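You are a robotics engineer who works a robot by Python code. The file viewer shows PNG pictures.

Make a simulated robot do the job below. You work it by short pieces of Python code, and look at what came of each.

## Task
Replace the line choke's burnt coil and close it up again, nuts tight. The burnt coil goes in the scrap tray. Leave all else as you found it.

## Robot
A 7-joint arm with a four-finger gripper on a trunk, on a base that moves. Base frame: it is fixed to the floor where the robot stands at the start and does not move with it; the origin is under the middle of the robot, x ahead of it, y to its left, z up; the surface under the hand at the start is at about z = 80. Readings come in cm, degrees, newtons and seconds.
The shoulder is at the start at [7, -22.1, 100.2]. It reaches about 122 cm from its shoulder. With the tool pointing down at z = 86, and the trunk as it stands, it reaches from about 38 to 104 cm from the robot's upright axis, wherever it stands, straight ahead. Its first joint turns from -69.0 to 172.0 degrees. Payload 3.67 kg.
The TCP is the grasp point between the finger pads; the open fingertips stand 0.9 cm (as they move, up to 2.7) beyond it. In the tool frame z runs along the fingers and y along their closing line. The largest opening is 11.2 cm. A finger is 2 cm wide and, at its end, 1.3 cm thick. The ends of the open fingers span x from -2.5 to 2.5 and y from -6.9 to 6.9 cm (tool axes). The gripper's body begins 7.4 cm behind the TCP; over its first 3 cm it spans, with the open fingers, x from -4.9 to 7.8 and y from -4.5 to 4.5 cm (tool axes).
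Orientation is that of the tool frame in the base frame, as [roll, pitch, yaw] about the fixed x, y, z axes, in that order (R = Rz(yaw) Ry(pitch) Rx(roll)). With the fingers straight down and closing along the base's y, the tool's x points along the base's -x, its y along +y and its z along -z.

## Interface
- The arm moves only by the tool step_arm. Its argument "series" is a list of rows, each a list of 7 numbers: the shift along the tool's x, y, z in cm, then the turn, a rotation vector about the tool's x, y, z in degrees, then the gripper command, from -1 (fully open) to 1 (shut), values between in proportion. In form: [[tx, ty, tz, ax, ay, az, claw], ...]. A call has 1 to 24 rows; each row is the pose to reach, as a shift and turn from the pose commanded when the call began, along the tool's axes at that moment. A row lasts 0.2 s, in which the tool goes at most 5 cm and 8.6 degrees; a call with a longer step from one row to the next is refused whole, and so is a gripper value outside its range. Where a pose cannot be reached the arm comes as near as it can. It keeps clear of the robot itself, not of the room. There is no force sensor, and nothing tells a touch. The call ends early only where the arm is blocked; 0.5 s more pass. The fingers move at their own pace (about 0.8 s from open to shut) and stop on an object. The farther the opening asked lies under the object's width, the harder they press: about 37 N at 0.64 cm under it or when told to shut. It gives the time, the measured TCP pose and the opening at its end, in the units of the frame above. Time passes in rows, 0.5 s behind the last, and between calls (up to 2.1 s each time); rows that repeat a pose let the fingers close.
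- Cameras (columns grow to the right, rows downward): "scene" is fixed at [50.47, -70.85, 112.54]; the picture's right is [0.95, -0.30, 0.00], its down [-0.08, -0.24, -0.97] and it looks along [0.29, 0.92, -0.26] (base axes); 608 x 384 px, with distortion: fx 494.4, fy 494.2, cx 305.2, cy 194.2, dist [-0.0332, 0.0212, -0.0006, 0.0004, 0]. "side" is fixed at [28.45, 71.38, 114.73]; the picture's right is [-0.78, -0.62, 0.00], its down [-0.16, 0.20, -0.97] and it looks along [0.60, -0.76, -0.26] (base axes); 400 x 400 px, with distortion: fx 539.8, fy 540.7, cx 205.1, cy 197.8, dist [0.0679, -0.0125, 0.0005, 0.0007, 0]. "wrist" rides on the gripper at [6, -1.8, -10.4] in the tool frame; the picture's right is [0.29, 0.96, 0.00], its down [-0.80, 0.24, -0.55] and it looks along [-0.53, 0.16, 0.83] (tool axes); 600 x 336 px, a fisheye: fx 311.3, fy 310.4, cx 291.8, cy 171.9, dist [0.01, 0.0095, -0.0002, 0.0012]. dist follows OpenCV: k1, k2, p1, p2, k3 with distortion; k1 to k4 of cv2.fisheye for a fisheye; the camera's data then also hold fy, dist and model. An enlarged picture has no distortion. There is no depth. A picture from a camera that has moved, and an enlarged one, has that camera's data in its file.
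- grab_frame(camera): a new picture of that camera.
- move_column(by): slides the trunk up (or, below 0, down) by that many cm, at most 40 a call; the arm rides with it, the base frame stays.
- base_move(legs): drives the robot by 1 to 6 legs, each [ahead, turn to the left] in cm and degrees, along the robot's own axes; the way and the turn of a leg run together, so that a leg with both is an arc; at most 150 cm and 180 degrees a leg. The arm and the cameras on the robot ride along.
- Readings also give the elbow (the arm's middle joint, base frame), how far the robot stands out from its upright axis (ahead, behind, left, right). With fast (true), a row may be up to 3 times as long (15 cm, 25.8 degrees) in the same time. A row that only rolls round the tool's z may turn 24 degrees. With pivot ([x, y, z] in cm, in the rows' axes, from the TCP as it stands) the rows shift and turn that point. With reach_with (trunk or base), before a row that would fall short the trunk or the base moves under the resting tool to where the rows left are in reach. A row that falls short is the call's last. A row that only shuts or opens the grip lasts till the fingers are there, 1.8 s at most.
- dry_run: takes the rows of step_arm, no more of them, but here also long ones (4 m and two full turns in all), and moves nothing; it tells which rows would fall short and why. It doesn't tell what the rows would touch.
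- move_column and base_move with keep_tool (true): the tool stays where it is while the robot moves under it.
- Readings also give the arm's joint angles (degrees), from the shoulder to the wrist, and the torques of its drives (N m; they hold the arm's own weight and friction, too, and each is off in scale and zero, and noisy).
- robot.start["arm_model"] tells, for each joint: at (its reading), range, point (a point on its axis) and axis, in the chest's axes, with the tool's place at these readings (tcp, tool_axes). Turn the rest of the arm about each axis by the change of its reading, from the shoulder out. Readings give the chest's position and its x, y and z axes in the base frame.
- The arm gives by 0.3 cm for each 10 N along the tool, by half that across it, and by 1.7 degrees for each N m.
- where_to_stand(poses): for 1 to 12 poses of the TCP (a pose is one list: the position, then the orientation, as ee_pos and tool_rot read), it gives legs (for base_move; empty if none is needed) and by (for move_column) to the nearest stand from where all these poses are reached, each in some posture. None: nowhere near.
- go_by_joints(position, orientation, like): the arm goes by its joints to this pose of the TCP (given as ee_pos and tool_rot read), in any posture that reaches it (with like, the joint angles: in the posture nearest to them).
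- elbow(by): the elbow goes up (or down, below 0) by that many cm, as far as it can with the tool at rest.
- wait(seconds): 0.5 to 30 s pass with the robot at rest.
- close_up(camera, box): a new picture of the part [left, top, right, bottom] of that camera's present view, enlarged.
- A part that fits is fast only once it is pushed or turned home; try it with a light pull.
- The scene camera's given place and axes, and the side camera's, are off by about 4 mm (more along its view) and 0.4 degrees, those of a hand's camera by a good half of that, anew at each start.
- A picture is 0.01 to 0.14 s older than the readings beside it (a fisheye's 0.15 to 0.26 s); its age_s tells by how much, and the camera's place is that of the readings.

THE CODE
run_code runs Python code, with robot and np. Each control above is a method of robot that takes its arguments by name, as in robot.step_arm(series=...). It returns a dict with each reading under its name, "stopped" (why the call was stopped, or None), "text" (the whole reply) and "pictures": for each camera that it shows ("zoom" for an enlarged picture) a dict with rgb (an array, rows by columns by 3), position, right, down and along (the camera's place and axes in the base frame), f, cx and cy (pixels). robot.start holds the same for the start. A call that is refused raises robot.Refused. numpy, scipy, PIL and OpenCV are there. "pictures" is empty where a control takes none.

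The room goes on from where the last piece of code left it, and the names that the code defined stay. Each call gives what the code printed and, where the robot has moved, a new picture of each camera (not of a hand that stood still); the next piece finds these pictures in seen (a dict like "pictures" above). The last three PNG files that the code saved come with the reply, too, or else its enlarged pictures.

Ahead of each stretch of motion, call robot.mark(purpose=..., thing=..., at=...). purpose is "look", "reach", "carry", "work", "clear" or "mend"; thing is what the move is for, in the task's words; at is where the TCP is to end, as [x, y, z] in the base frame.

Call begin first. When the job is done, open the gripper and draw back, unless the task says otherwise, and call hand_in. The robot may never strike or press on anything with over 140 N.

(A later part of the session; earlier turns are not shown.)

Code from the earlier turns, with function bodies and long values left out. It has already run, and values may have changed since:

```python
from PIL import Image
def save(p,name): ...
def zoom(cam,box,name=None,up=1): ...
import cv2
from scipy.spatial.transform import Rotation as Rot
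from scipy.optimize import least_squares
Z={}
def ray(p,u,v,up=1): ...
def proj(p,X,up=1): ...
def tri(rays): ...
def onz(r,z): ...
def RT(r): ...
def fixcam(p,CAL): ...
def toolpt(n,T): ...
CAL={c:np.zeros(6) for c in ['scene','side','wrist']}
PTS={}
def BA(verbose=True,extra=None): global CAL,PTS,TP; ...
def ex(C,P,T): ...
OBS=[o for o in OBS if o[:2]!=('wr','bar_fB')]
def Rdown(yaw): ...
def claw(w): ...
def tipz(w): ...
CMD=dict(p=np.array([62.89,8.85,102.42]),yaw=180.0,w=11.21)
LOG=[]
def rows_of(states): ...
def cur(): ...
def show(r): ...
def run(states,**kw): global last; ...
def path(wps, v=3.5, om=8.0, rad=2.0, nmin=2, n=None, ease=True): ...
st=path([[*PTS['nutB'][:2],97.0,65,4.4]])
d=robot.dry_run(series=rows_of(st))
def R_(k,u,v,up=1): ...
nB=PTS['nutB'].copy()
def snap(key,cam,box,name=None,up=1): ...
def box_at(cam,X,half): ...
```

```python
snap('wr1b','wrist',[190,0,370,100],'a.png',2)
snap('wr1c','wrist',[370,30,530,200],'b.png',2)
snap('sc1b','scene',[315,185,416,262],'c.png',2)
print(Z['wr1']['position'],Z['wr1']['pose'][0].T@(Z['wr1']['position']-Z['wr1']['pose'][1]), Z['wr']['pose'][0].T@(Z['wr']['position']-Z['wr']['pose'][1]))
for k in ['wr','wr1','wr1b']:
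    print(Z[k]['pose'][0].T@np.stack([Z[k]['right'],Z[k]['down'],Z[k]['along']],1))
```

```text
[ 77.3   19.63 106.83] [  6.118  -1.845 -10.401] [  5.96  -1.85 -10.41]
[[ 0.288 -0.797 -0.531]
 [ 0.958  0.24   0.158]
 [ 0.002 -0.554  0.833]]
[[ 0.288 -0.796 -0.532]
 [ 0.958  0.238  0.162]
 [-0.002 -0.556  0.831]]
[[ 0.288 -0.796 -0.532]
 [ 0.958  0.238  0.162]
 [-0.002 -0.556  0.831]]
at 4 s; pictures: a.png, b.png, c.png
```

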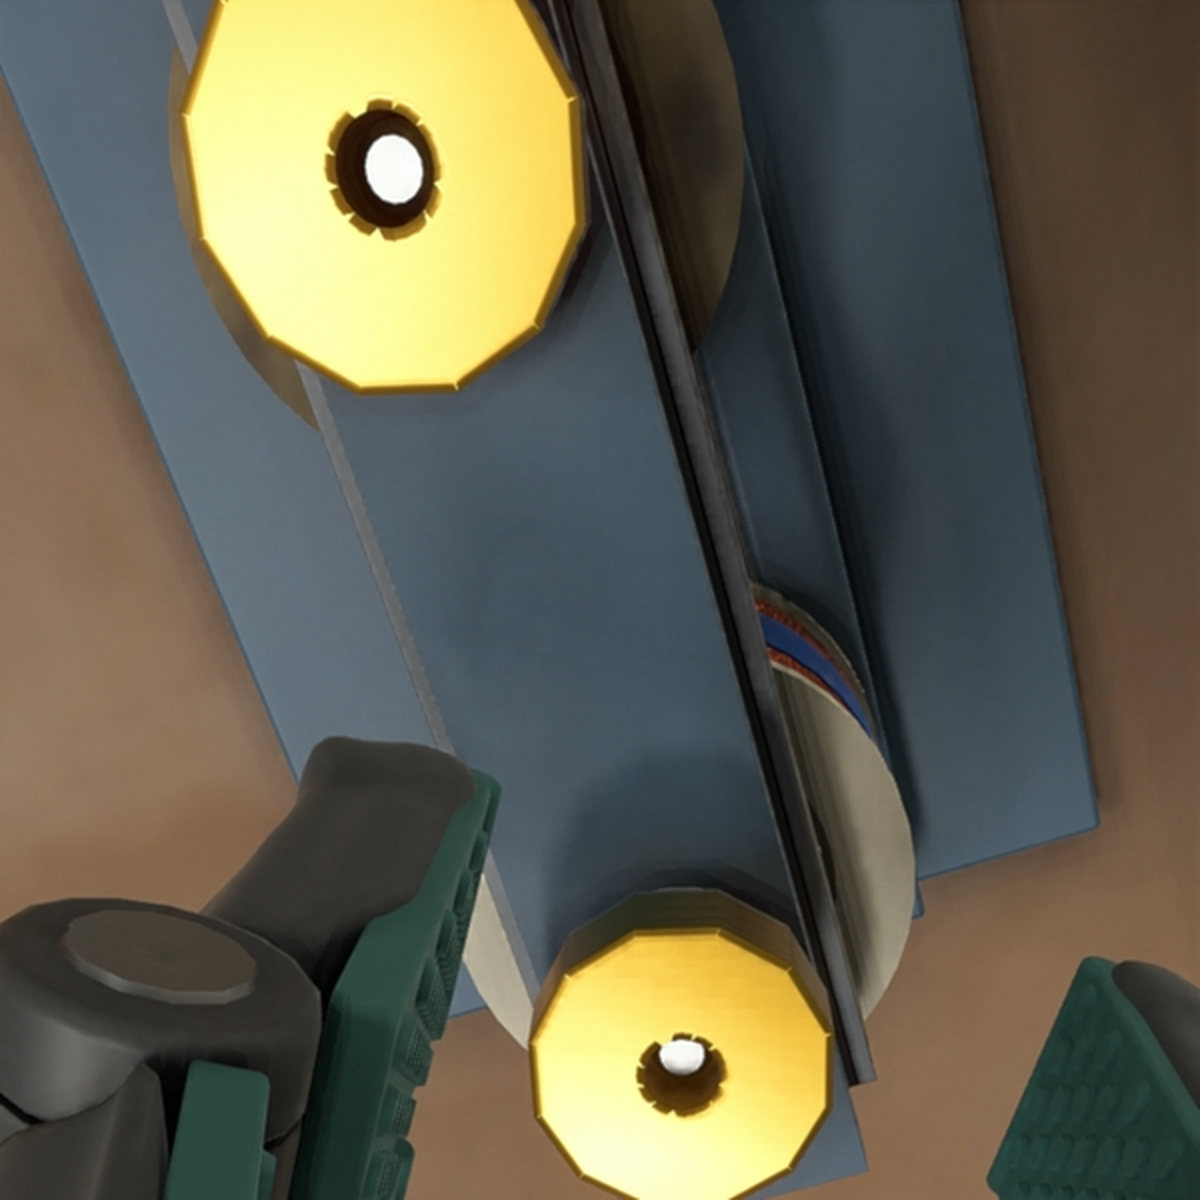

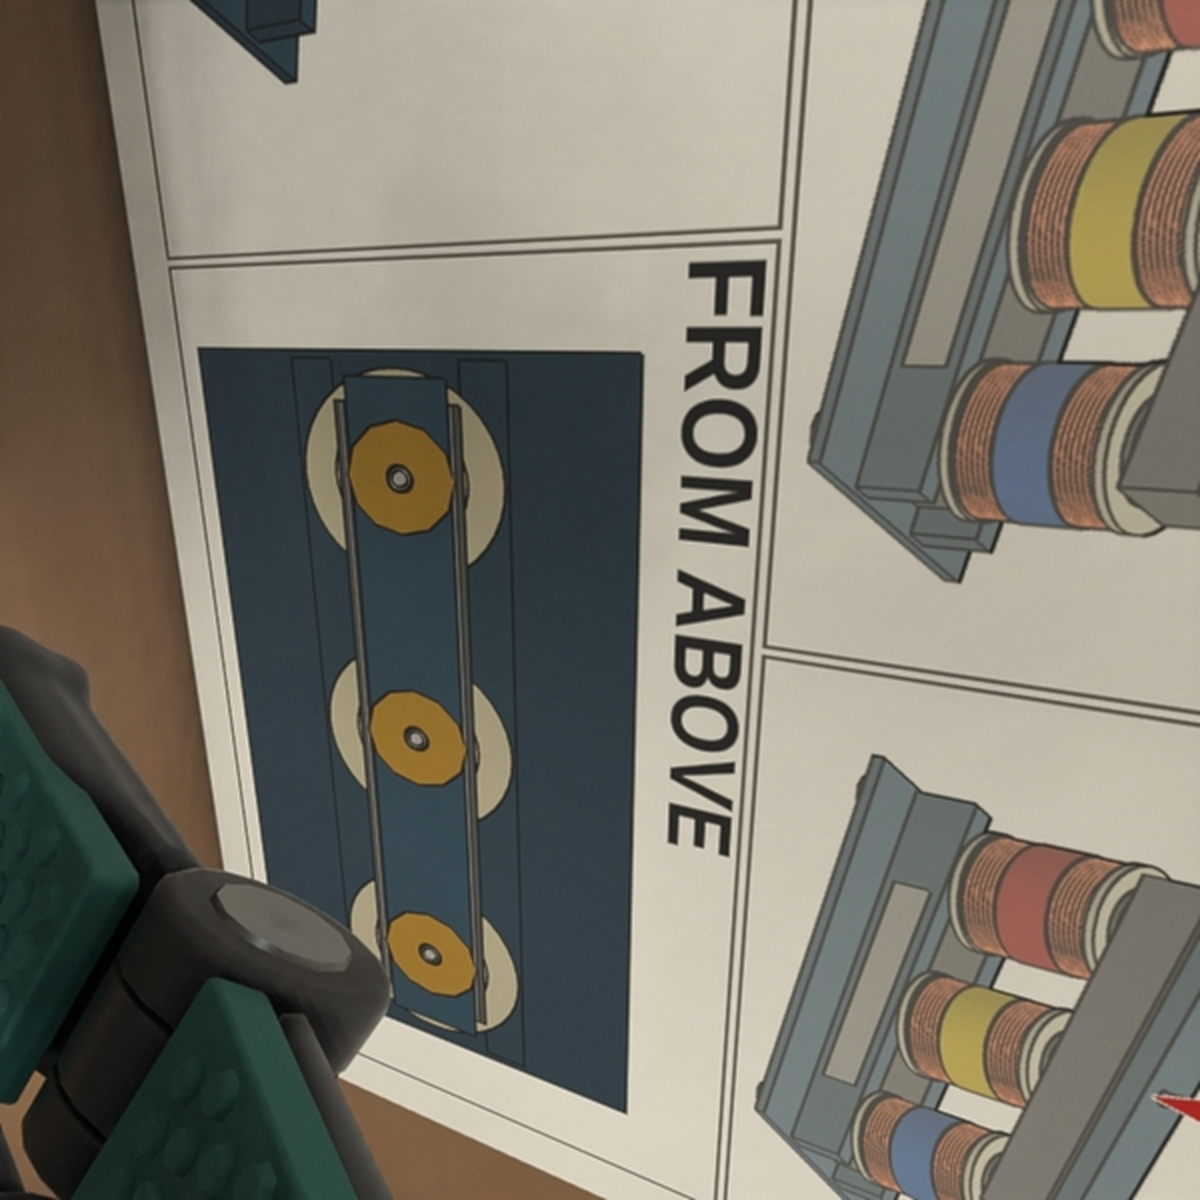

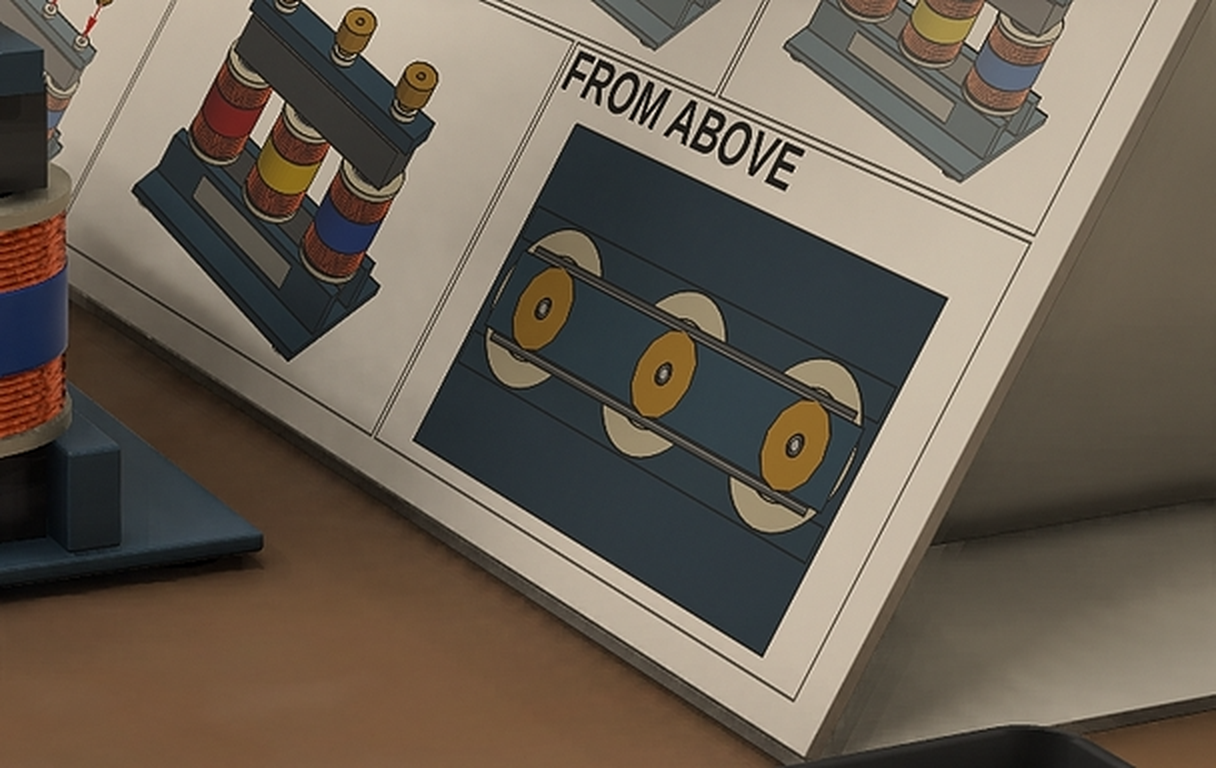

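```python
th=np.arctan2(1.8,6); 
Mr=np.array([np.sin(th),np.cos(th),0]); ph=np.arcsin(0.555)
Ma=np.array([-np.cos(th)*np.sin(ph),np.sin(th)*np.sin(ph),np.cos(ph)]); Md=np.cross(Ma,Mr)
MA=np.stack([Mr,Md,Ma],1); MP=np.array([6,-1.8,-10.4]); print(MA)
STOPS={}
def tool_from_cam(p):
    A=np.stack([p['right'],p['down'],p['along']],1); U,_,Vt=np.linalg.svd(A); R=(U@Vt)@MA.T
    return R,np.array(p['position'])-R@MP
def addstop(name,r,wp,cmd):
    STOPS[name]=dict(read=RT(r),camd=tool_from_cam(wp),cmd=(Rdown(cmd[3]),np.array(cmd[:3])),w=r['opening'],free=True)
    STOPS[name]['est']=(STOPS[name]['cmd'][0],(STOPS[name]['read'][1]+STOPS[name]['camd'][1])/2)
addstop('s0',robot.start,Z['wr'],[62.89,8.85,102.42,180]); addstop('s1',last,Z['wr1'],cur())
for k in Z: Z[k]['stop']='s1' if k[2]=='1' else 's0'
def camof(p,C=None,S=None):
    C=C or CAL; q=dict(p); c=C[p['cam']]
    if p['cam']=='wrist':
        R,t=(S or {k:v['est'] for k,v in STOPS.items()})[p['stop']]
        A=R@MA; pos=t+R@MP
    else:
        A=np.stack([p['right'],p['down'],p['along']],1); U,_,Vt=np.linalg.svd(A); A=U@Vt; pos=np.array(p['position'])
    q['position']=pos+A@c[:3]; A=A@Rot.from_rotvec(np.radians(c[3:])).as_matrix()
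    q['right'],q['down'],q['along']=A.T
    return q
def R_(k,u,v,up=1): return ray(camof(Z[k]),u,v,up)
def toolpt(n,T,w=11.21):
    n=n[2:]
    L=np.hypot(T['cb']-T['pb'],T['cc']-T['pc']); y=T['cb']-(11.21-w)/2
    dz=T['pc']+np.sqrt(L*L-(y-T['pb'])**2)-T['cc']
    if n.startswith('cap'):
        s=1 if n[3]=='+' else -1
        x={'':T['ca'],'2':T['ca']-2*T['sp'],'3':2*T['sp']-T['ca'],'4':-T['ca']}[n[4:]]
        return np.array([x,s*y,T['cc']+dz])
    if n.startswith('pcap'):
        s=1 if n[4]=='+' else -1
        return np.array([T['pa'],s*T['pb'],T['pc']])
    if n.startswith('tip'):
        s=1 if n[3]=='+' else -1
        return np.array([[T['sp']+T['tw'],T['sp']-T['tw'],-T['sp']+T['tw'],-T['sp']-T['tw']][int(n[4])],s*(T['ty']-(11.21-w)/2),T['tz']+dz])
def dpose(a,b): return np.r_[a[1]-b[1],np.degrees(Rot.from_matrix(a[0]@b[0].T).as_rotvec())]
def BA(verbose=True,extra=None,only=None):
    global CAL,PTS,TP
    from collections import Counter
    cnt={}
    for o in OBS: cnt.setdefault(o[1],set()).add((Z[o[0]]['cam'],Z[o[0]]['stop'] if Z[o[0]]['cam']=='wrist' else ''))
    names=[n for n in cnt if not n.startswith('T:') and len(cnt[n])>1]
    cams=['scene','side','wrist']; sk=list(STOPS); tk=list(TP)
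    x0=list(np.concatenate([CAL[c] for c in cams]))
    for n in names: x0+=list(PTS[n] if n in PTS else tri([R_(o[0],o[2],o[3],o[4]) for o in OBS if o[1]==n])[0])
    x0+=[TP[k] for k in tk]; i0=len(x0); x0+=[0]*7*len(sk)
    use=[o for o in OBS if o[1] in names or o[1].startswith('T:')]
    def unpack(x):
        C={c:x[6*i:6*i+6] for i,c in enumerate(cams)}
        P={n:x[18+3*i:21+3*i] for i,n in enumerate(names)}
        T=dict(zip(tk,x[18+3*len(names):i0])); S={};W={}
        for i,k in enumerate(sk):
            d=x[i0+7*i:i0+7*i+7]; R,t=STOPS[k]['est']
            S[k]=(Rot.from_rotvec(np.radians(d[3:6])).as_matrix()@R,t+d[:3]); W[k]=STOPS[k]['w']+d[6]
        return C,P,T,S,W
    def f(x,raw=False):
        C,P,T,S,W=unpack(x); res=[]; cache={}
        for c,n,u,v,up,s in use:
            if c not in cache: cache[c]=camof(Z[c],C,S)
            q=cache[c]; k=q['stop']
            X=P[n] if n in P else S[k][0]@toolpt(n,T,W[k])+S[k][1]
            dist=abs((X-q['position'])@q['along'])
            sg=np.hypot(s,0.01/dist*q['f']*up)
            e=proj(q,X,up)[0]-[u,v]
            res.append(e*dist/q['f']/up if raw else e/sg)
        if raw: return np.array(res)
        res=list(np.ravel(res))
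        for c,s in (('scene',1),('side',1),('wrist',.55)):
            res+=list(C[c]/(s*np.array([.3,.3,.5,.3,.3,.3])))
        res+=[(T['ty']-5.6)/.06,(T['tz']-.9)/.06,(T['sp']-1.5)/.03,(T['tw']-1)/.05]
        for k in sk:
            res+=list(dpose(S[k],STOPS[k]['read'])/SG['read'])+list(dpose(S[k],STOPS[k]['camd'])/SG['camd'])
            res+=list(dpose(S[k],STOPS[k]['cmd'])/SG['cmd']/(1 if STOPS[k]['free'] else 5))+[(W[k]-STOPS[k]['w'])/.06]
        if extra: res+=extra(C,P,T)
        return np.array(res)
    s=least_squares(f,np.array(x0),loss='soft_l1',f_scale=2,max_nfev=25)
    rr=f(s.x,True)
    CAL,P,TP,S,W=unpack(s.x); PTS.update(P)
    for k in sk: STOPS[k]['est']=S[k]; STOPS[k]['west']=W[k]
    sd=np.sqrt(np.diag(np.linalg.inv(s.jac.T@s.jac)))
    if verbose:
        print('cost',s.cost,len(use)); print(CAL); print({k:round(float(v),3) for k,v in TP.items()})
        for i,n in enumerate(names):
            if only is None or n in only: print(n,PTS[n],sd[18+3*i:21+3*i])
        for k in sk:
            print(k,S[k][1],round(W[k],2),*[f'\n    {m}-est {dpose(STOPS[k][m],S[k])}' for m in('read','camd','cmd')])
        for o,e in zip(use,rr):
            if np.linalg.norm(e)>.05: print('  res',o[:2],e)
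SG=dict(read=np.array([.06]*3+[.15]*3),camd=np.array([.06]*3+[.15]*3),cmd=np.array([.12]*3+[.3]*3))
OBS+=[('wr1','nutB',641,658,2,2),('wr1','bar_bB',894,789,2,2),('wr1','bar_fB',571,876,2,2),
('wr1b','nutM',384,168,2,2),('wr1b','nutB',682,1075,2,2),('wr1b','bar_bB',867,1169,2,2),('wr1b','base_bB',1098,825,2,2),('sc1b','base_bB',261,537,2,2),
('wr1b','T:cap-',160,951,2,3),('wr1c','T:cap+',283,921,2,3),
('wr1c','pl_a',199,348,2,2),('wr1c','pl_b',643,353,2,2),('wr1c','pl_c',626,1112,2,2),('wr1c','pl_1',399,478,2,1.5),('wr1c','pl_2',416,738,2,1.5),('wr1c','pl_3',430,953,2,1.5),
('sc1b','pl_a',414,440,2,1.5),('sc1b','pl_b',576,124,2,1.5),('sc1b','pl_c',948,298,2,1.5),('sc1b','pl_1',544,308,2,1.5),('sc1b','pl_2',664,373,2,1.5),('sc1b','pl_3',796,445,2,1.5),
('si_top','pl_b',317,270,3,2),('si_top','pl_c',783,79,3,2),('si1','pl_c',381,922,3,2),('wr','pl_1',9,929,2,2),
('sc1','T:cap-4',349,203,2,2),('sc1','T:cap+4',792,212,2,2),('si1','T:cap-',458,482,3,3),('si1','T:cap-2',737,457,3,3),('si1','T:cap+',238,346,3,3),
('sc1','nutB',600,582,2,1.5),('si1','nutB',594,990,3,2),('si1','nutM',183,1156,3,2),('si1','bar_fB',816,1124,3,2)]
BA(extra=ex)
```

```text
[[ 0.287 -0.797 -0.532]
 [ 0.958  0.239  0.159]
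 [ 0.    -0.555  0.832]]
Traceback (most recent call last):
  File "code15", line 14, in <module>
    for k in Z: Z[k]['stop']='s1' if k[2]=='1' else 's0'
                                     ~^^^
IndexError: string index out of range
at 4 s; pictures: none, as the robot has not moved
```

```python
for k in Z: Z[k]['stop']='s1' if k[2:3]=='1' else 's0'
def camof(p,C=None,S=None):
    C=C or CAL; q=dict(p); c=C[p['cam']]
    if p['cam']=='wrist':
        R,t=S[p['stop']] if S else STOPS[p['stop']]['est']
        A=R@MA; pos=t+R@MP
    else:
        A=np.stack([p['right'],p['down'],p['along']],1); U,_,Vt=np.linalg.svd(A); A=U@Vt; pos=np.array(p['position'])
    q['position']=pos+A@c[:3]; A=A@Rot.from_rotvec(np.radians(c[3:])).as_matrix()
    q['right'],q['down'],q['along']=A.T
    return q
def R_(k,u,v,up=1): return ray(camof(Z[k]),u,v,up)
def toolpt(n,T,w=11.21):
    n=n[2:]
    L=np.hypot(T['cb']-T['pb'],T['cc']-T['pc']); y=T['cb']-(11.21-w)/2
    dz=T['pc']+np.sqrt(L*L-(y-T['pb'])**2)-T['cc']
    if n.startswith('cap'):
        s=1 if n[3]=='+' else -1
        x={'':T['ca'],'2':T['ca']-2*T['sp'],'3':2*T['sp']-T['ca'],'4':-T['ca']}[n[4:]]
        return np.array([x,s*y,T['cc']+dz])
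    if n.startswith('pcap'):
        s=1 if n[4]=='+' else -1
        return np.array([T['pa'],s*T['pb'],T['pc']])
    if n.startswith('tip'):
        s=1 if n[3]=='+' else -1
        return np.array([[T['sp']+T['tw'],T['sp']-T['tw'],-T['sp']+T['tw'],-T['sp']-T['tw']][int(n[4])],s*(T['ty']-(11.21-w)/2),T['tz']+dz])
def dpose(a,b): return np.r_[a[1]-b[1],np.degrees(Rot.from_matrix(a[0]@b[0].T).as_rotvec())]
def BA(verbose=True,extra=None,only=None):
    global CAL,PTS,TP
    cnt={}
    for o in OBS: cnt.setdefault(o[1],set()).add((Z[o[0]]['cam'],Z[o[0]]['stop'] if Z[o[0]]['cam']=='wrist' else ''))
    names=[n for n in cnt if not n.startswith('T:') and len(cnt[n])>1]
    cams=['scene','side','wrist']; tk=list(TP)
    use=[o for o in OBS if o[1] in names or o[1].startswith('T:')]
    sk=[k for k in STOPS if any(Z[o[0]]['stop']==k for o in use)]
    x0=list(np.concatenate([CAL[c] for c in cams]))
    for n in names: x0+=list(PTS[n] if n in PTS else tri([R_(o[0],o[2],o[3],o[4]) for o in OBS if o[1]==n])[0])
    x0+=[TP[k] for k in tk]; i0=len(x0); x0+=[0]*7*len(sk)
    def unpack(x):
        C={c:x[6*i:6*i+6] for i,c in enumerate(cams)}
        P={n:x[18+3*i:21+3*i] for i,n in enumerate(names)}
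        T=dict(zip(tk,x[18+3*len(names):i0])); S={};W={}
        for i,k in enumerate(sk):
            d=x[i0+7*i:i0+7*i+7]; R,t=STOPS[k]['est']
            S[k]=(Rot.from_rotvec(np.radians(d[3:6])).as_matrix()@R,t+d[:3]); W[k]=STOPS[k]['w']+d[6]
        return C,P,T,S,W
    def f(x,raw=False):
        C,P,T,S,W=unpack(x); res=[]; cache={}
        for c,n,u,v,up,s in use:
            if c not in cache: cache[c]=camof(Z[c],C,S)
            q=cache[c]; k=q['stop']
            X=P[n] if n in P else S[k][0]@toolpt(n,T,W[k])+S[k][1]
            dist=abs((X-q['position'])@q['along'])
            sg=np.hypot(s,0.01/dist*q['f']*up)
            e=proj(q,X,up)[0]-[u,v]
            res.append(e*dist/q['f']/up if raw else e/sg)
        if raw: return np.array(res)
        res=list(np.ravel(res))
        for c,s in (('scene',1),('side',1),('wrist',.55)):
            res+=list(C[c]/(s*np.array([.3,.3,.5,.3,.3,.3])))
        res+=[(T['ty']-5.6)/.06,(T['tz']-.9)/.06,(T['sp']-1.5)/.03,(T['tw']-1)/.05]
        for k in sk:
            res+=list(dpose(S[k],STOPS[k]['read'])/SG['read'])+list(dpose(S[k],STOPS[k]['camd'])/SG['camd'])
            res+=list(dpose(S[k],STOPS[k]['cmd'])/SG['cmd']/(1 if STOPS[k]['free'] else 5))+[(W[k]-STOPS[k]['w'])/.06]
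        if extra: res+=extra(C,P,T)
        return np.array(res)
    s=least_squares(f,np.array(x0),loss='soft_l1',f_scale=2,max_nfev=20)
    rr=f(s.x,True)
    CAL,P,TP,S,W=unpack(s.x); PTS.update(P)
    for k in sk: STOPS[k]['est']=S[k]; STOPS[k]['west']=W[k]
    sd=np.sqrt(np.diag(np.linalg.inv(s.jac.T@s.jac)))
    if verbose:
        print('cost',s.cost,len(use)); print(CAL); print({k:round(float(v),3) for k,v in TP.items()})
        for i,n in enumerate(names):
            if only is None or n in only: print(n,PTS[n],sd[18+3*i:21+3*i])
        for k in sk:
            print(k,S[k][1],round(W[k],2),*[f'\n    {m}-est {dpose(STOPS[k][m],S[k])}' for m in('read','camd','cmd')])
        for o,e in zip(use,rr):
            if np.linalg.norm(e)>.05: print('  res',o[:2],e)
SG=dict(read=np.array([.06]*3+[.15]*3),camd=np.array([.06]*3+[.15]*3),cmd=np.array([.12]*3+[.3]*3))
OBS+=[('wr1','nutB',641,658,2,2),('wr1','bar_bB',894,789,2,2),('wr1','bar_fB',571,876,2,2),
('wr1b','nutM',384,168,2,2),('wr1b','nutB',682,1075,2,2),('wr1b','bar_bB',867,1169,2,2),('wr1b','base_bB',1098,825,2,2),('sc1b','base_bB',261,537,2,2),
('wr1b','T:cap-',160,951,2,3),('wr1c','T:cap+',283,921,2,3),
('wr1c','pl_a',199,348,2,2),('wr1c','pl_b',643,353,2,2),('wr1c','pl_c',626,1112,2,2),('wr1c','pl_1',399,478,2,1.5),('wr1c','pl_2',416,738,2,1.5),('wr1c','pl_3',430,953,2,1.5),
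('sc1b','pl_a',414,440,2,1.5),('sc1b','pl_b',576,124,2,1.5),('sc1b','pl_c',948,298,2,1.5),('sc1b','pl_1',544,308,2,1.5),('sc1b','pl_2',664,373,2,1.5),('sc1b','pl_3',796,445,2,1.5),
('si_top','pl_b',317,270,3,2),('si_top','pl_c',783,79,3,2),('si1','pl_c',381,922,3,2),('wr','pl_1',9,929,2,2),
('sc1','T:cap-4',349,203,2,2),('sc1','T:cap+4',792,212,2,2),('si1','T:cap-',458,482,3,3),('si1','T:cap-2',737,457,3,3),('si1','T:cap+',238,346,3,3),
('sc1','nutB',600,582,2,1.5),('si1','nutB',594,990,3,2),('si1','nutM',183,1156,3,2),('si1','bar_fB',816,1124,3,2)]
import time; t0=time.time(); BA(extra=ex); print(time.time()-t0)
```

```text
cost 28.39859996954644 103
{'scene': array([-0.166,  0.282,  0.08 ,  0.008,  0.211,  0.27 ]), 'side': array([ 0.27 , -0.154,  0.147,  0.086, -0.177, -0.132]), 'wrist': array([-0.162, -0.184, -0.406, -0.182,  0.073,  0.099])}
{'ca': 2.643, 'cb': 6.92, 'cc': -4.025, 'pa': 2.639, 'pb': 2.781, 'pc': -7.821, 'ty': 5.648, 'tz': 0.896, 'tw': 1.003, 'sp': 1.512}
nutB [75.66  13.408 92.1  ] [0.038 0.039 0.075]
nutM [75.241 20.412 92.101] [0.04  0.048 0.076]
nutR [74.829 27.415 92.102] [0.049 0.071 0.076]
bar_fB [74.517 10.932 90.18 ] [0.038 0.04  0.077]
bar_fR [73.388 29.692 90.175] [0.051 0.076 0.078]
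bar_bB [77.085 11.097 90.188] [0.041 0.04  0.078]
yoke_fB_top [74.217 11.501 89.376] [0.041 0.042 0.078]
yoke_fB_bot [74.197 11.522 87.381] [0.042 0.044 0.08 ]
yoke_fR_top [73.125 29.061 89.368] [0.05  0.075 0.081]
yoke_fR_bot [73.125 29.121 87.34 ] [0.051 0.075 0.083]
peg_f1 [71.776 35.132 82.339] [0.058 0.09  0.092]
peg_f2 [71.268 40.109 82.353] [0.063 0.102 0.093]
peg_f3 [70.761 45.093 82.335] [0.067 0.114 0.093]
brd_f1 [69.528 31.923 80.811] [0.055 0.083 0.092]
brd_f3 [67.902 47.8   80.797] [0.082 0.206 0.12 ]
base_fR [69.171 30.061 80.505] [0.055 0.083 0.093]
base_fB [70.357 10.128 80.492] [0.058 0.056 0.101]
rail_fR [72.021 30.003 82.536] [0.054 0.083 0.09 ]
coil [62.337 -8.005 84.47 ] [0.053 0.078 0.085]
base_bB [81.297 10.76  80.472] [0.059 0.053 0.1  ]
pl_a [85.143 12.68  81.35 ] [0.065 0.055 0.098]
pl_b [88.549 13.048 87.31 ] [0.07  0.051 0.089]
pl_c [89.885  0.627 87.303] [0.075 0.062 0.089]
pl_1 [87.04  11.008 84.323] [0.067 0.05  0.093]
pl_2 [87.505  6.659 84.333] [0.069 0.055 0.093]
pl_3 [87.982  2.305 84.321] [0.071 0.061 0.093]
s0 [ 62.908   8.835 102.429] 11.21 
    read-est [-0.018  0.015 -0.009  0.004 -0.014 -0.045] 
    camd-est [ 0.014 -0.056 -0.007 -0.122  0.029 -0.029] 
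    cmd-est [-0.018  0.015 -0.009  0.004 -0.014 -0.045]
s1 [75.814 13.411 96.455] 4.51 
    read-est [-0.004 -0.031 -0.005  0.083  0.063 -0.014] 
    camd-est [ 0.04   0.07   0.007 -0.041 -0.037  0.042] 
    cmd-est [-0.192 -0.031  0.045  0.256 -0.037  0.086]
  res ('wr', 'yoke_fB_bot') [-0.019 -0.052]
  res ('wr_fl', 'T:tip-1') [-0.027 -0.053]
  res ('si_g0', 'T:tip-1') [-0.016 -0.053]
9.166183471679688
at 4 s; pictures: none, as the robot has not moved
```

```python
NS=[1]
def newstop(free=True):
    NS[0]+=1; name=f's{NS[0]}'
    wp=robot.grab_frame(camera='wrist')['pictures']['wrist']
    addstop(name,last,wp,cur()); STOPS[name]['free']=free
    a,b=STOPS[name]['read'],STOPS[name]['camd']
    R=Rot.from_matrix([a[0],b[0]]).mean().as_matrix()
    STOPS[name]['est']=(R,.6*a[1]+.4*(b[1]+b[0]@MP-R@MP))
    print(name,'est',STOPS[name]['est'][1],'read',a[1],'camd',b[1],'est-cmd',STOPS[name]['est'][1]-CMD['p'])
    return name
def snap(key,cam,box,name=None,up=1):
    p=zoom(cam,box,name,up); p['cam']=cam; p['stop']=f's{NS[0]}'; Z[key]=p; return p
def box_at(cam,X,half):
    p=dict(robot.start['pictures'][cam]); p['cam']=cam; p['stop']=f's{NS[0]}'
    u,v=proj(camof(p),X)[0]; H,W=p['rgb'].shape[:2]
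    hh=half*(H/W if cam=='scene' else 1)
    hh=min(hh,max(4,v),max(4,H-v)); v=np.clip(v,hh,H-hh); u=np.clip(u,half,W-half)
    return [int(u-half),int(v-hh),int(u+half),int(v+hh)]
def ortho(key,C,half=2.0,n=800,R=np.eye(3)):
    # top view on the plane through C; picture right = R[:,0], picture up = R[:,1]
    q=camof(Z[key]); g=np.linspace(-half,half,n); a,b=np.meshgrid(g,-g)
    X=np.array(C)+a.reshape(-1,1)*R[:,0]+b.reshape(-1,1)*R[:,1]
    uv=proj(q,X).reshape(n,n,2).astype(np.float32)
    return cv2.remap(q['rgb'],uv[...,0],uv[...,1],cv2.INTER_CUBIC)
def grid(im,half,circles=()):
    im=im.copy(); n=im.shape[0]; s=(n-1)/(2*half); c=(n-1)/2
    cv2.line(im,(int(c),0),(int(c),n),(255,0,0),1); cv2.line(im,(0,int(c)),(n,int(c)),(255,0,0),1)
    for rr in circles: cv2.circle(im,(int(c*16),int(c*16)),int(rr*s*16),(0,255,0),1,cv2.LINE_AA,4)
    return im
OFF=np.array([.19,.03,-.05])
nB=PTS['nutB'].copy()
tgt=np.array([nB[0],nB[1],93.5])-OFF
r=run(path([[*tgt,52,3.8]],v=1.2,om=4))
s=newstop()
snap('wr2','wrist',box_at('wrist',nB,60),'a.png',1.5)
Image.fromarray(grid(ortho('wr2',nB),2,[.33,1.38])).save('b.png')
snap('sc2','scene',box_at('scene',nB+[0,0,2],50),'c.png',2)
```

```text
t=5.6 pos=[75.38 13.4  93.46] err=[-0.09   0.022 -0.09 ] yaw=52.0+0.00 tilt=[-0.185 -0.236] open=3.84 stop=None
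   q [143.8, -13.8, 25.4, 85.0, -5.5, -57.2, 159.3] tau [38.52, 14.26, -0.17, -12.28, -0.3, 0.13, 0.55] chest [-0.02, 0.13, 100.27]
s2 est [75.433 13.388 93.447] read [75.38 13.4  93.46] camd [75.525 13.39  93.414] est-cmd [-0.037  0.01  -0.103]
at 6 s; pictures: scene, wrist, side, a.png, b.png, c.png
```

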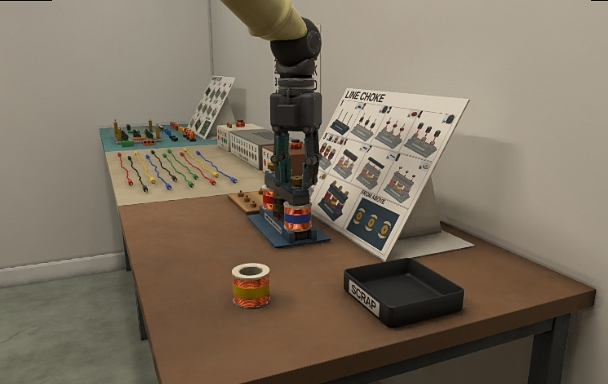

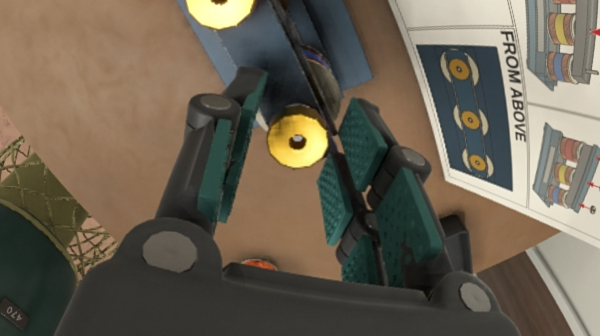

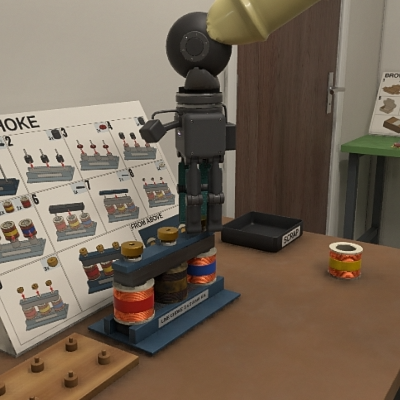

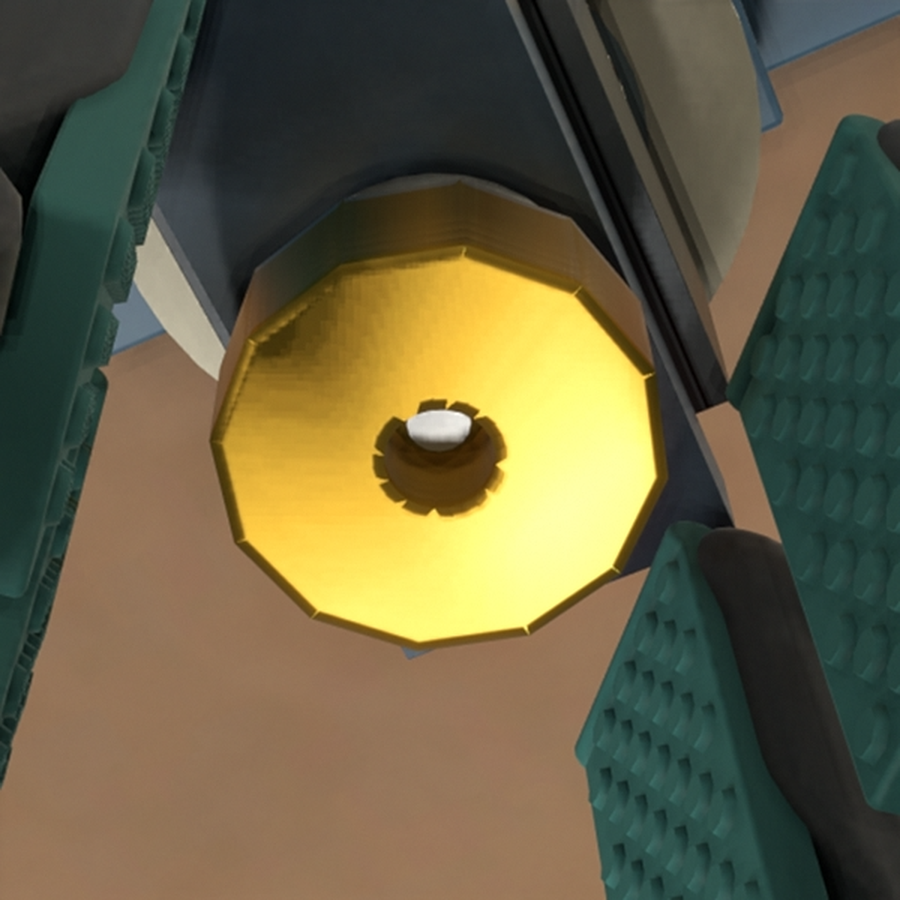

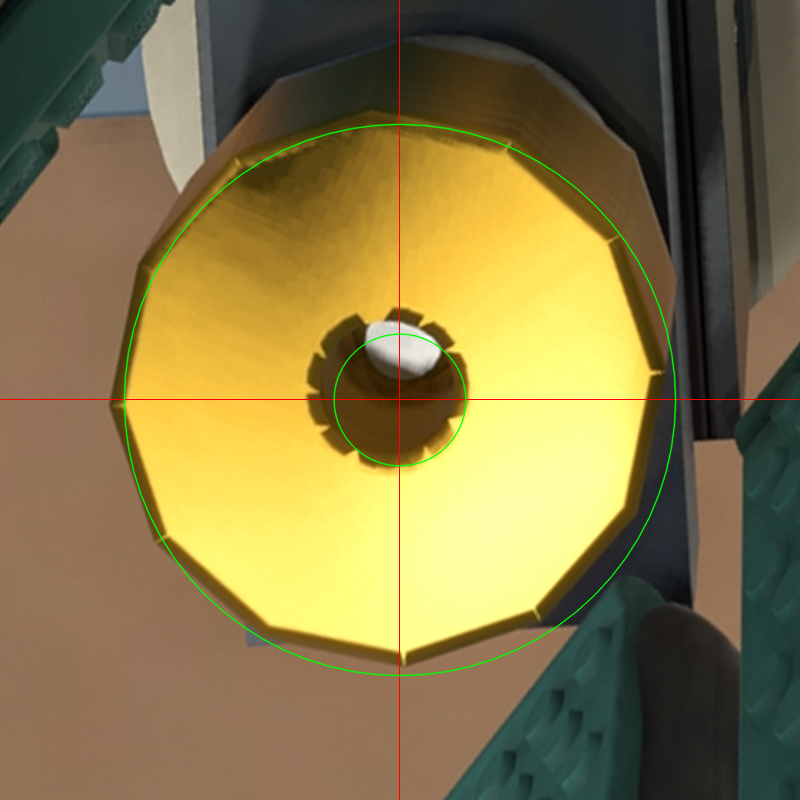

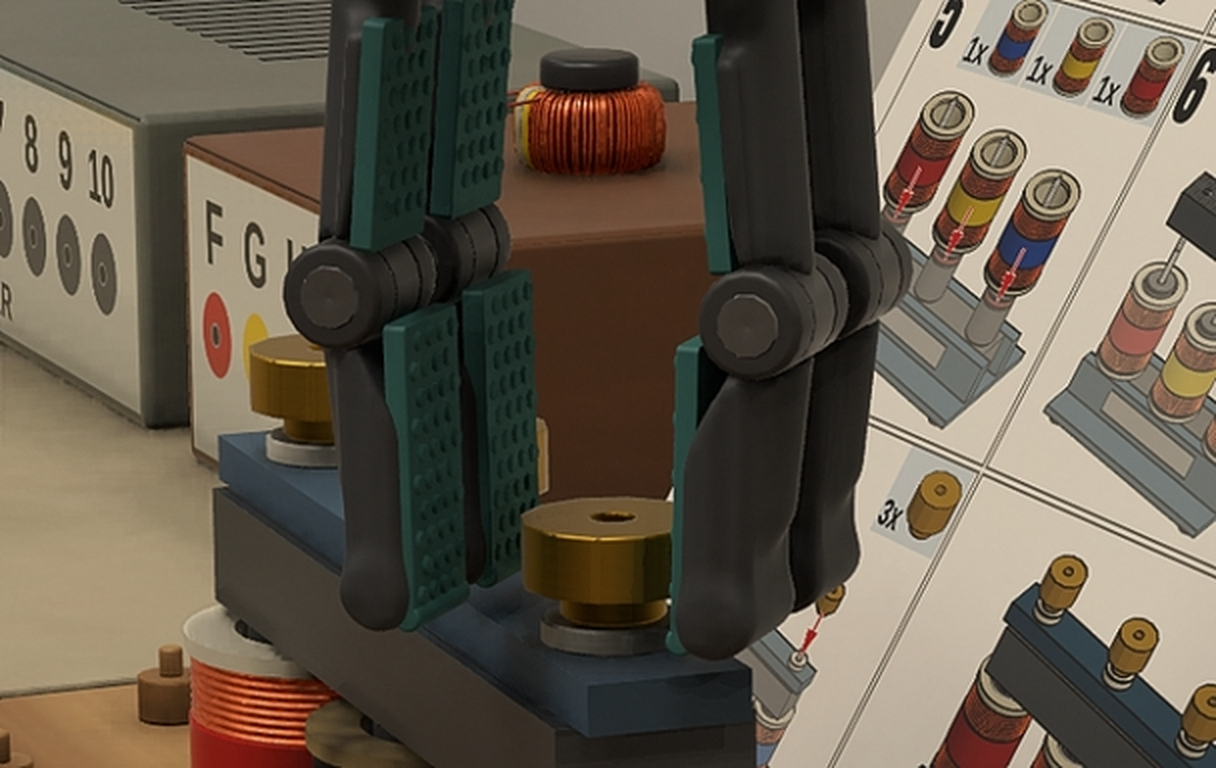

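```python
from scipy.ndimage import map_coordinates, gaussian_filter
def fitnut(key,C,R=np.eye(3),name=None):
    half=2.0;n=800; im=ortho(key,C,half,n,R); s=(n-1)/(2*half); c0=(n-1)/2
    g=gaussian_filter(np.log(im[...,:2].astype(float).mean(2)+15),1.2)
    ang=np.radians(np.arange(0,360,2.)); 
    def polyr(a,r,ph): return r*np.cos(np.pi/12)/np.cos((a-ph)%(np.pi/6)-np.pi/12)
    def samp(cx,cy,rr): return map_coordinates(g,[c0-(cy+rr*np.sin(ang)[:,None])*s,c0+(cx+rr*np.cos(ang)[:,None])*s],order=1)
    best=None
    for cx in np.arange(-.4,.41,.03):
        for cy in np.arange(-.4,.41,.03):
            for ph in np.radians([0,7.5,15,22.5]):
                pr=polyr(ang,1.33,ph)[:,None]
                v=samp(cx,cy,pr+np.array([[-.025,.025]])); sc=np.clip(v[:,0]-v[:,1],-.4,.4).sum()
                if best is None or sc>best[0]: best=(sc,cx,cy,ph)
    x=np.array([best[1],best[2],1.33,best[3]])
    for wdt in (.05,.03):
        dr=np.arange(-wdt,wdt+1e-6,.0025); rr=polyr(ang,x[2],x[3])[:,None]+dr
        d=samp(x[0],x[1],rr-.01)-samp(x[0],x[1],rr+.01); j=d.argmax(1); ok=d.max(1)>.06
        re=rr[np.arange(len(ang)),j]; P=np.c_[x[0]+re*np.cos(ang),x[1]+re*np.sin(ang)][ok]
        f=lambda y: np.hypot(P[:,0]-y[0],P[:,1]-y[1])-polyr(np.arctan2(P[:,1]-y[1],P[:,0]-y[0]),y[2],y[3])
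        x=least_squares(f,x,loss='cauchy',f_scale=.005).x
    if name:
        o=im.copy(); a=x[3]+np.arange(13)*np.pi/6
        cv2.polylines(o,[np.int32(np.c_[c0+(x[0]+x[2]*np.cos(a))*s,c0-(x[1]+x[2]*np.sin(a))*s])],False,(255,0,0),1); Image.fromarray(o).save(name)
    return np.array(C)+x[0]*R[:,0]+x[1]*R[:,1],x[2],np.degrees(x[3])%30,float(np.mean(abs(f(x))<.01)*ok.mean())
for k in ['wr1','wr2']: print(fitnut(k,nB,name='a.png'))
print(fitnut('wr1b',PTS['nutM']))
def addnut(key,name,C):
    c=fitnut(key,C)[0]; u,v=proj(camof(Z[key]),c)[0]; OBS.append((key,name,u,v,1,.7)); return c
addnut('wr2','nutB',nB)
OBS+=[('sc2','T:cap-4',326,296,2,2),('sc2','T:cap+4',747,326,2,2)]
snap('wr2b','wrist',[130,0,390,120],'b.png',2)
snap('wr2c','wrist',[380,30,530,200],'c.png',2)
```

```text
(array([75.653, 13.411, 92.1  ]), np.float64(1.3348915555920169), np.float64(3.479605666068945), 0.9111111111111111)
(array([75.599, 13.463, 92.1  ]), np.float64(1.3265976705803093), np.float64(3.5493992270445207), 0.8555555555555555)
(array([75.223, 20.406, 92.101]), np.float64(1.3440930844535581), np.float64(3.489244411720637), 0.7166666666666666)
at 6 s; pictures: a.png, b.png, c.png
```

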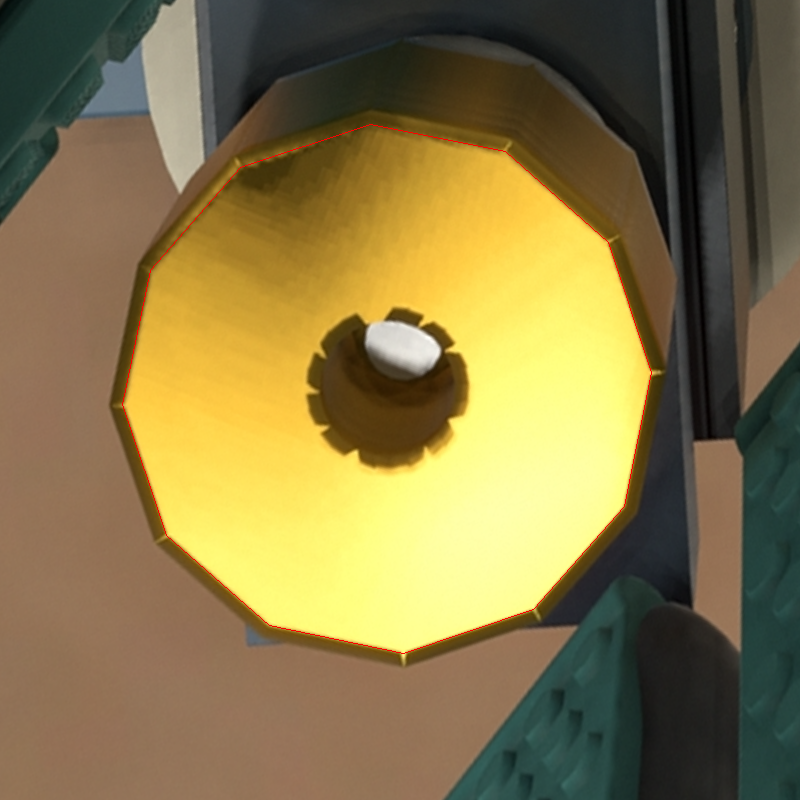

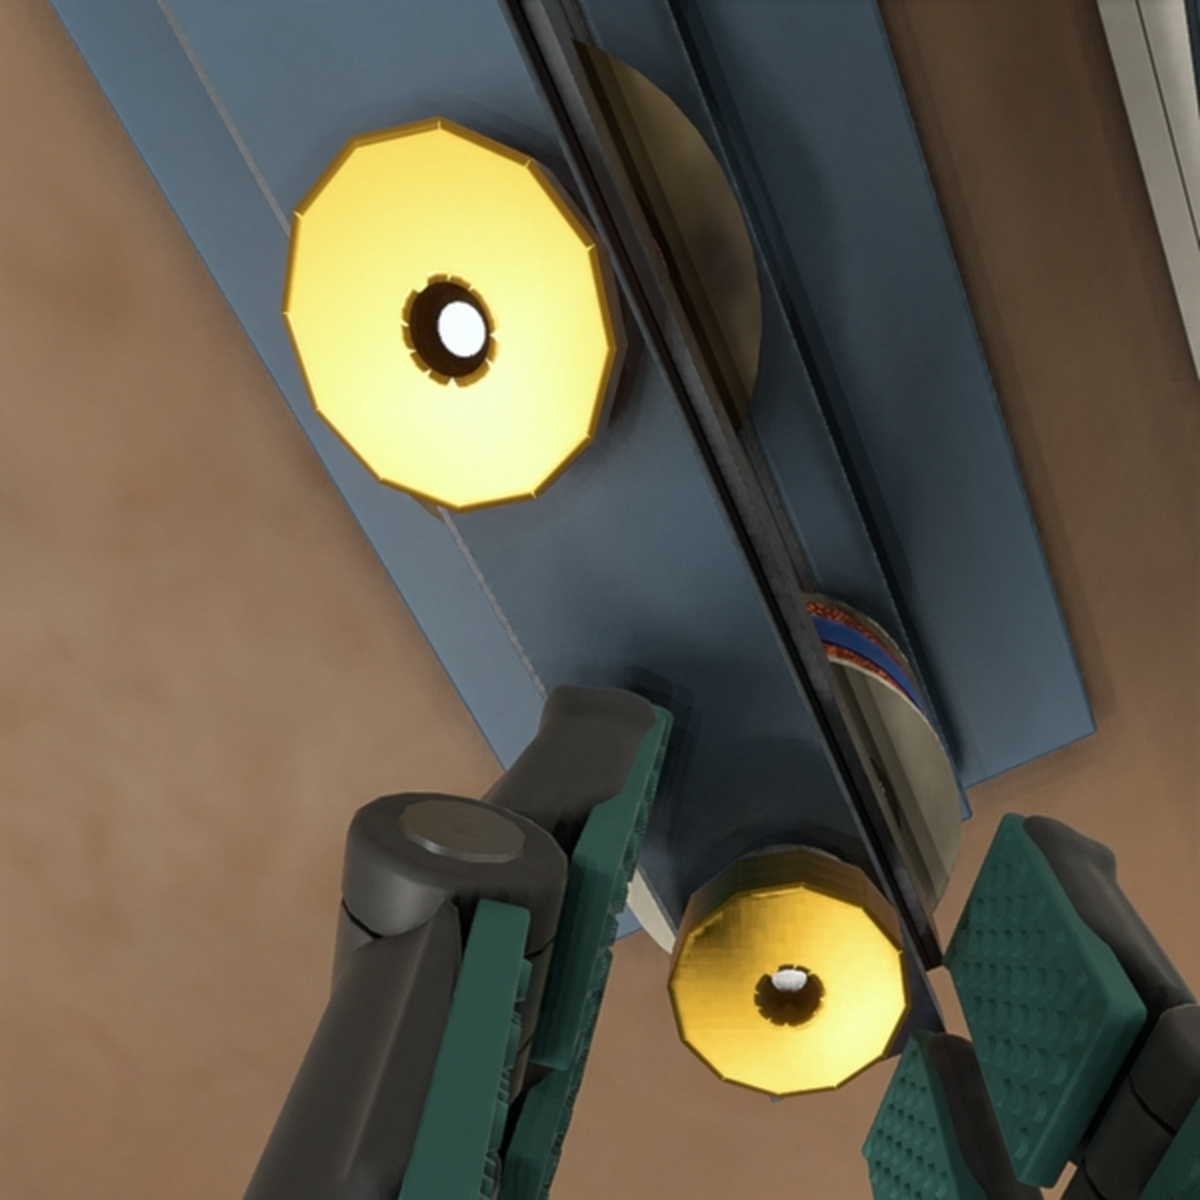

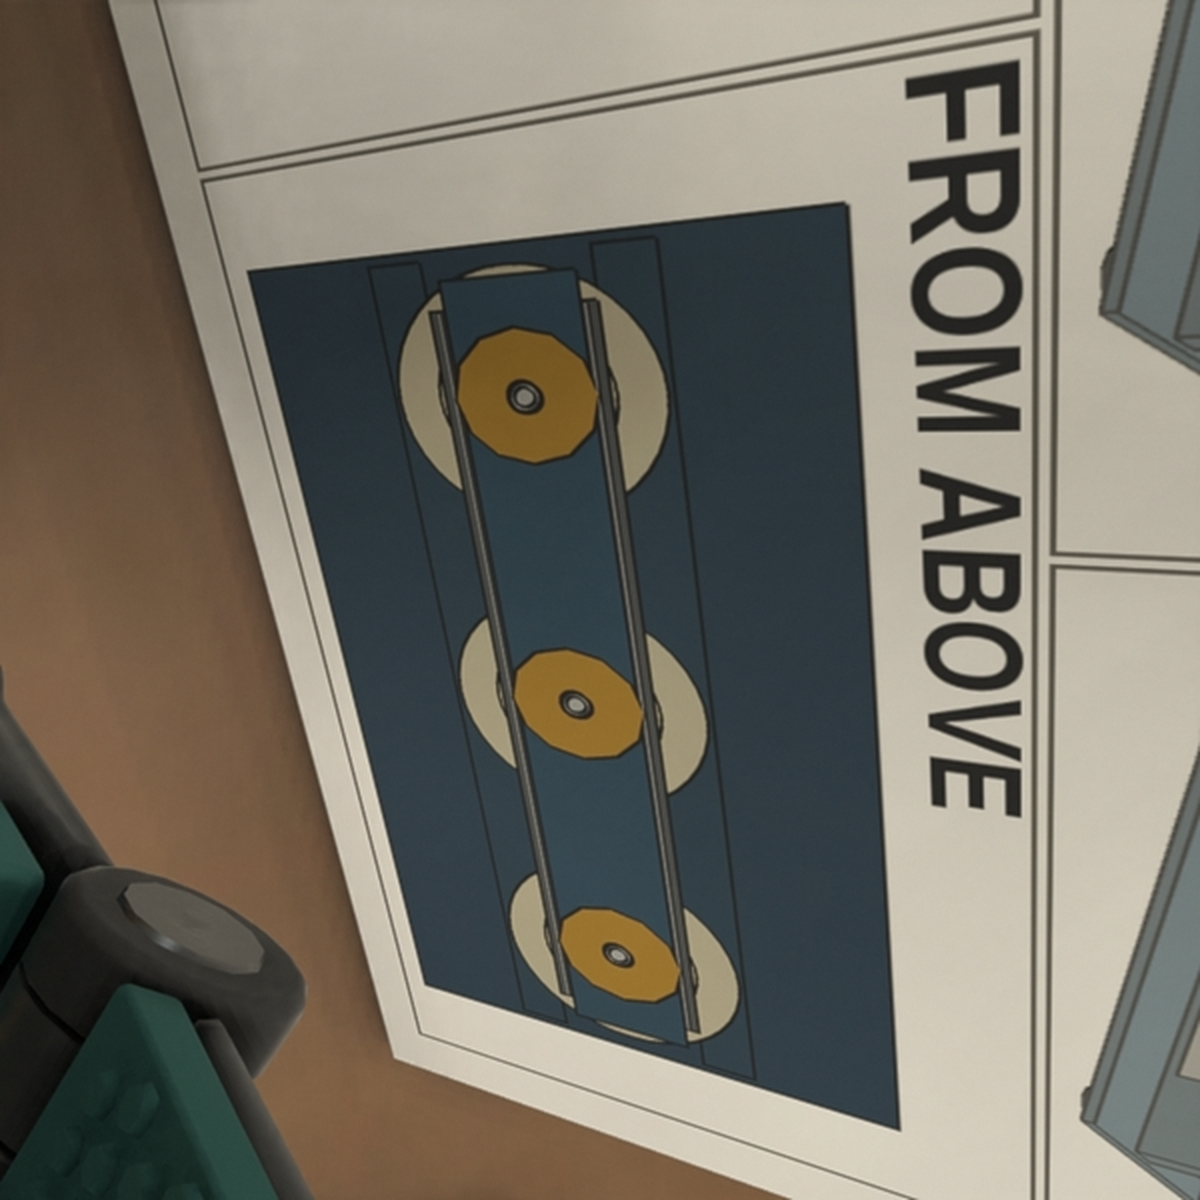

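```python
addnut('wr2b','nutM',PTS['nutM'])
OBS+=[('wr2b','base_bB',1095,729,2,2),('wr2b','T:cap-',462,826,2,3),('wr2c','T:cap+',194,925,2,3),
('wr2c','pl_a',248,271,2,2),('wr2c','pl_b',848,203,2,2),('wr2c','pl_c',900,1130,2,2),('wr2c','pl_1',525,397,2,1.5),('wr2c','pl_2',575,704,2,1.5),('wr2c','pl_3',618,954,2,1.5),('wr2c','pl_d',425,985,2,2),('sc1b','pl_d',763,656,2,1.5)]
BA(extra=ex,only=['nutB','nutM','nutR','coil','bar_fB'])
nB=PTS['nutB'].copy()
for k in ['wr1','wr2']: print(fitnut(k,nB))
R,t=STOPS['s2']['est']; print('nut in tool',R.T@(nB-t),'world',nB-t)
```

```text
cost 34.04672417414581 118
{'scene': array([-0.132,  0.3  ,  0.038,  0.006,  0.181,  0.272]), 'side': array([ 0.296, -0.132,  0.068,  0.086, -0.199, -0.146]), 'wrist': array([-0.159, -0.189, -0.419, -0.178,  0.075,  0.093])}
{'ca': 2.653, 'cb': 6.934, 'cc': -4.033, 'pa': 2.647, 'pb': 2.785, 'pc': -7.824, 'ty': 5.664, 'tz': 0.895, 'tw': 1.005, 'sp': 1.514}
nutB [75.65  13.429 92.077] [0.031 0.031 0.071]
nutM [75.224 20.436 92.08 ] [0.033 0.04  0.072]
nutR [74.812 27.445 92.08 ] [0.044 0.063 0.072]
bar_fB [74.507 10.949 90.157] [0.032 0.034 0.072]
coil [62.325 -8.013 84.445] [0.05  0.073 0.079]
s0 [ 62.899   8.842 102.421] 11.19 
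    read-est [-0.009  0.008 -0.001  0.002 -0.022 -0.066] 
    camd-est [ 0.023 -0.063  0.001 -0.124  0.02  -0.05 ] 
    cmd-est [-0.009  0.008 -0.001  0.002 -0.022 -0.066]
s1 [75.8   13.424 96.441] 4.49 
    read-est [ 0.01  -0.044  0.009  0.068  0.051 -0.027] 
    camd-est [ 0.054  0.057  0.02  -0.056 -0.049  0.029] 
    cmd-est [-0.178 -0.045  0.059  0.241 -0.049  0.073]
s2 [75.486 13.376 93.473] 3.88 
    read-est [-0.106  0.024 -0.013 -0.124  0.051 -0.01 ] 
    camd-est [ 0.039  0.013 -0.059  0.113 -0.024  0.091] 
    cmd-est [-0.016  0.002  0.077  0.112 -0.133 -0.01 ]
  res ('wr', 'yoke_fB_bot') [-0.019 -0.052]
  res ('wr_fl', 'T:tip-1') [-0.03 -0.05]
  res ('si_g0', 'T:tip-1') [-0.021 -0.05 ]
(array([75.643, 13.429, 92.077]), np.float64(1.336148843940182), np.float64(3.5101866083031856), 0.9)
(array([75.649, 13.433, 92.077]), np.float64(1.3326812871951683), np.float64(3.4847783707667808), 0.8500000000000001)
nut in tool [0.146 0.097 1.396] world [ 0.163  0.053 -1.396]
at 6 s; pictures: none, as the robot has not moved
```

```python
g=[75.645,13.43,93.55,52]
r=run([[*g,3.4],[*g,3.0],[*g,0]])
def nutlook(C,tag='',show_=True):
    s=newstop(); k='w'+s
    snap(k,'wrist',box_at('wrist',C,55),'a.png' if show_ else None,1.3)
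    c,rr,ph,q=fitnut(k,C)
    cam=camof(Z[k])['position']; c2=cam+(c-cam)*1.334/rr
    R,t=STOPS[s]['est']
    print(f'  nut at given z: {c} tool {R.T@(c-t)} | by size: {c2} tool {R.T@(c2-t)} phase {ph:.1f} q {q:.2f}')
    return c,c2,ph
nutlook(nB)
snap('sc3','scene',box_at('scene',nB+[0,0,2],50),'c.png',2)
```

```text
t=6.5 pos=[75.79 13.43 93.48] err=[ 0.145  0.    -0.07 ] yaw=52.0+0.10 tilt=[-0.263 -0.175] open=2.51 stop=None
   q [143.7, -13.8, 25.3, 84.6, -5.4, -57.4, 159.2] tau [37.93, 16.69, -0.44, -13.63, -0.19, 0.37, 0.64] chest [0.11, 0.02, 100.22]
s3 est [75.73  13.405 93.476] read [75.79 13.43 93.48] camd [75.655 13.378 93.461] est-cmd [ 0.085 -0.025 -0.074]
  nut at given z: [75.723 13.384 92.077] tool [-0.016  0.009  1.399] | by size: [75.727 13.394 92.097] tool [-0.006  0.006  1.379] phase 3.5 q 0.72
at 7 s; pictures: scene, wrist, side, a.png, c.png
```

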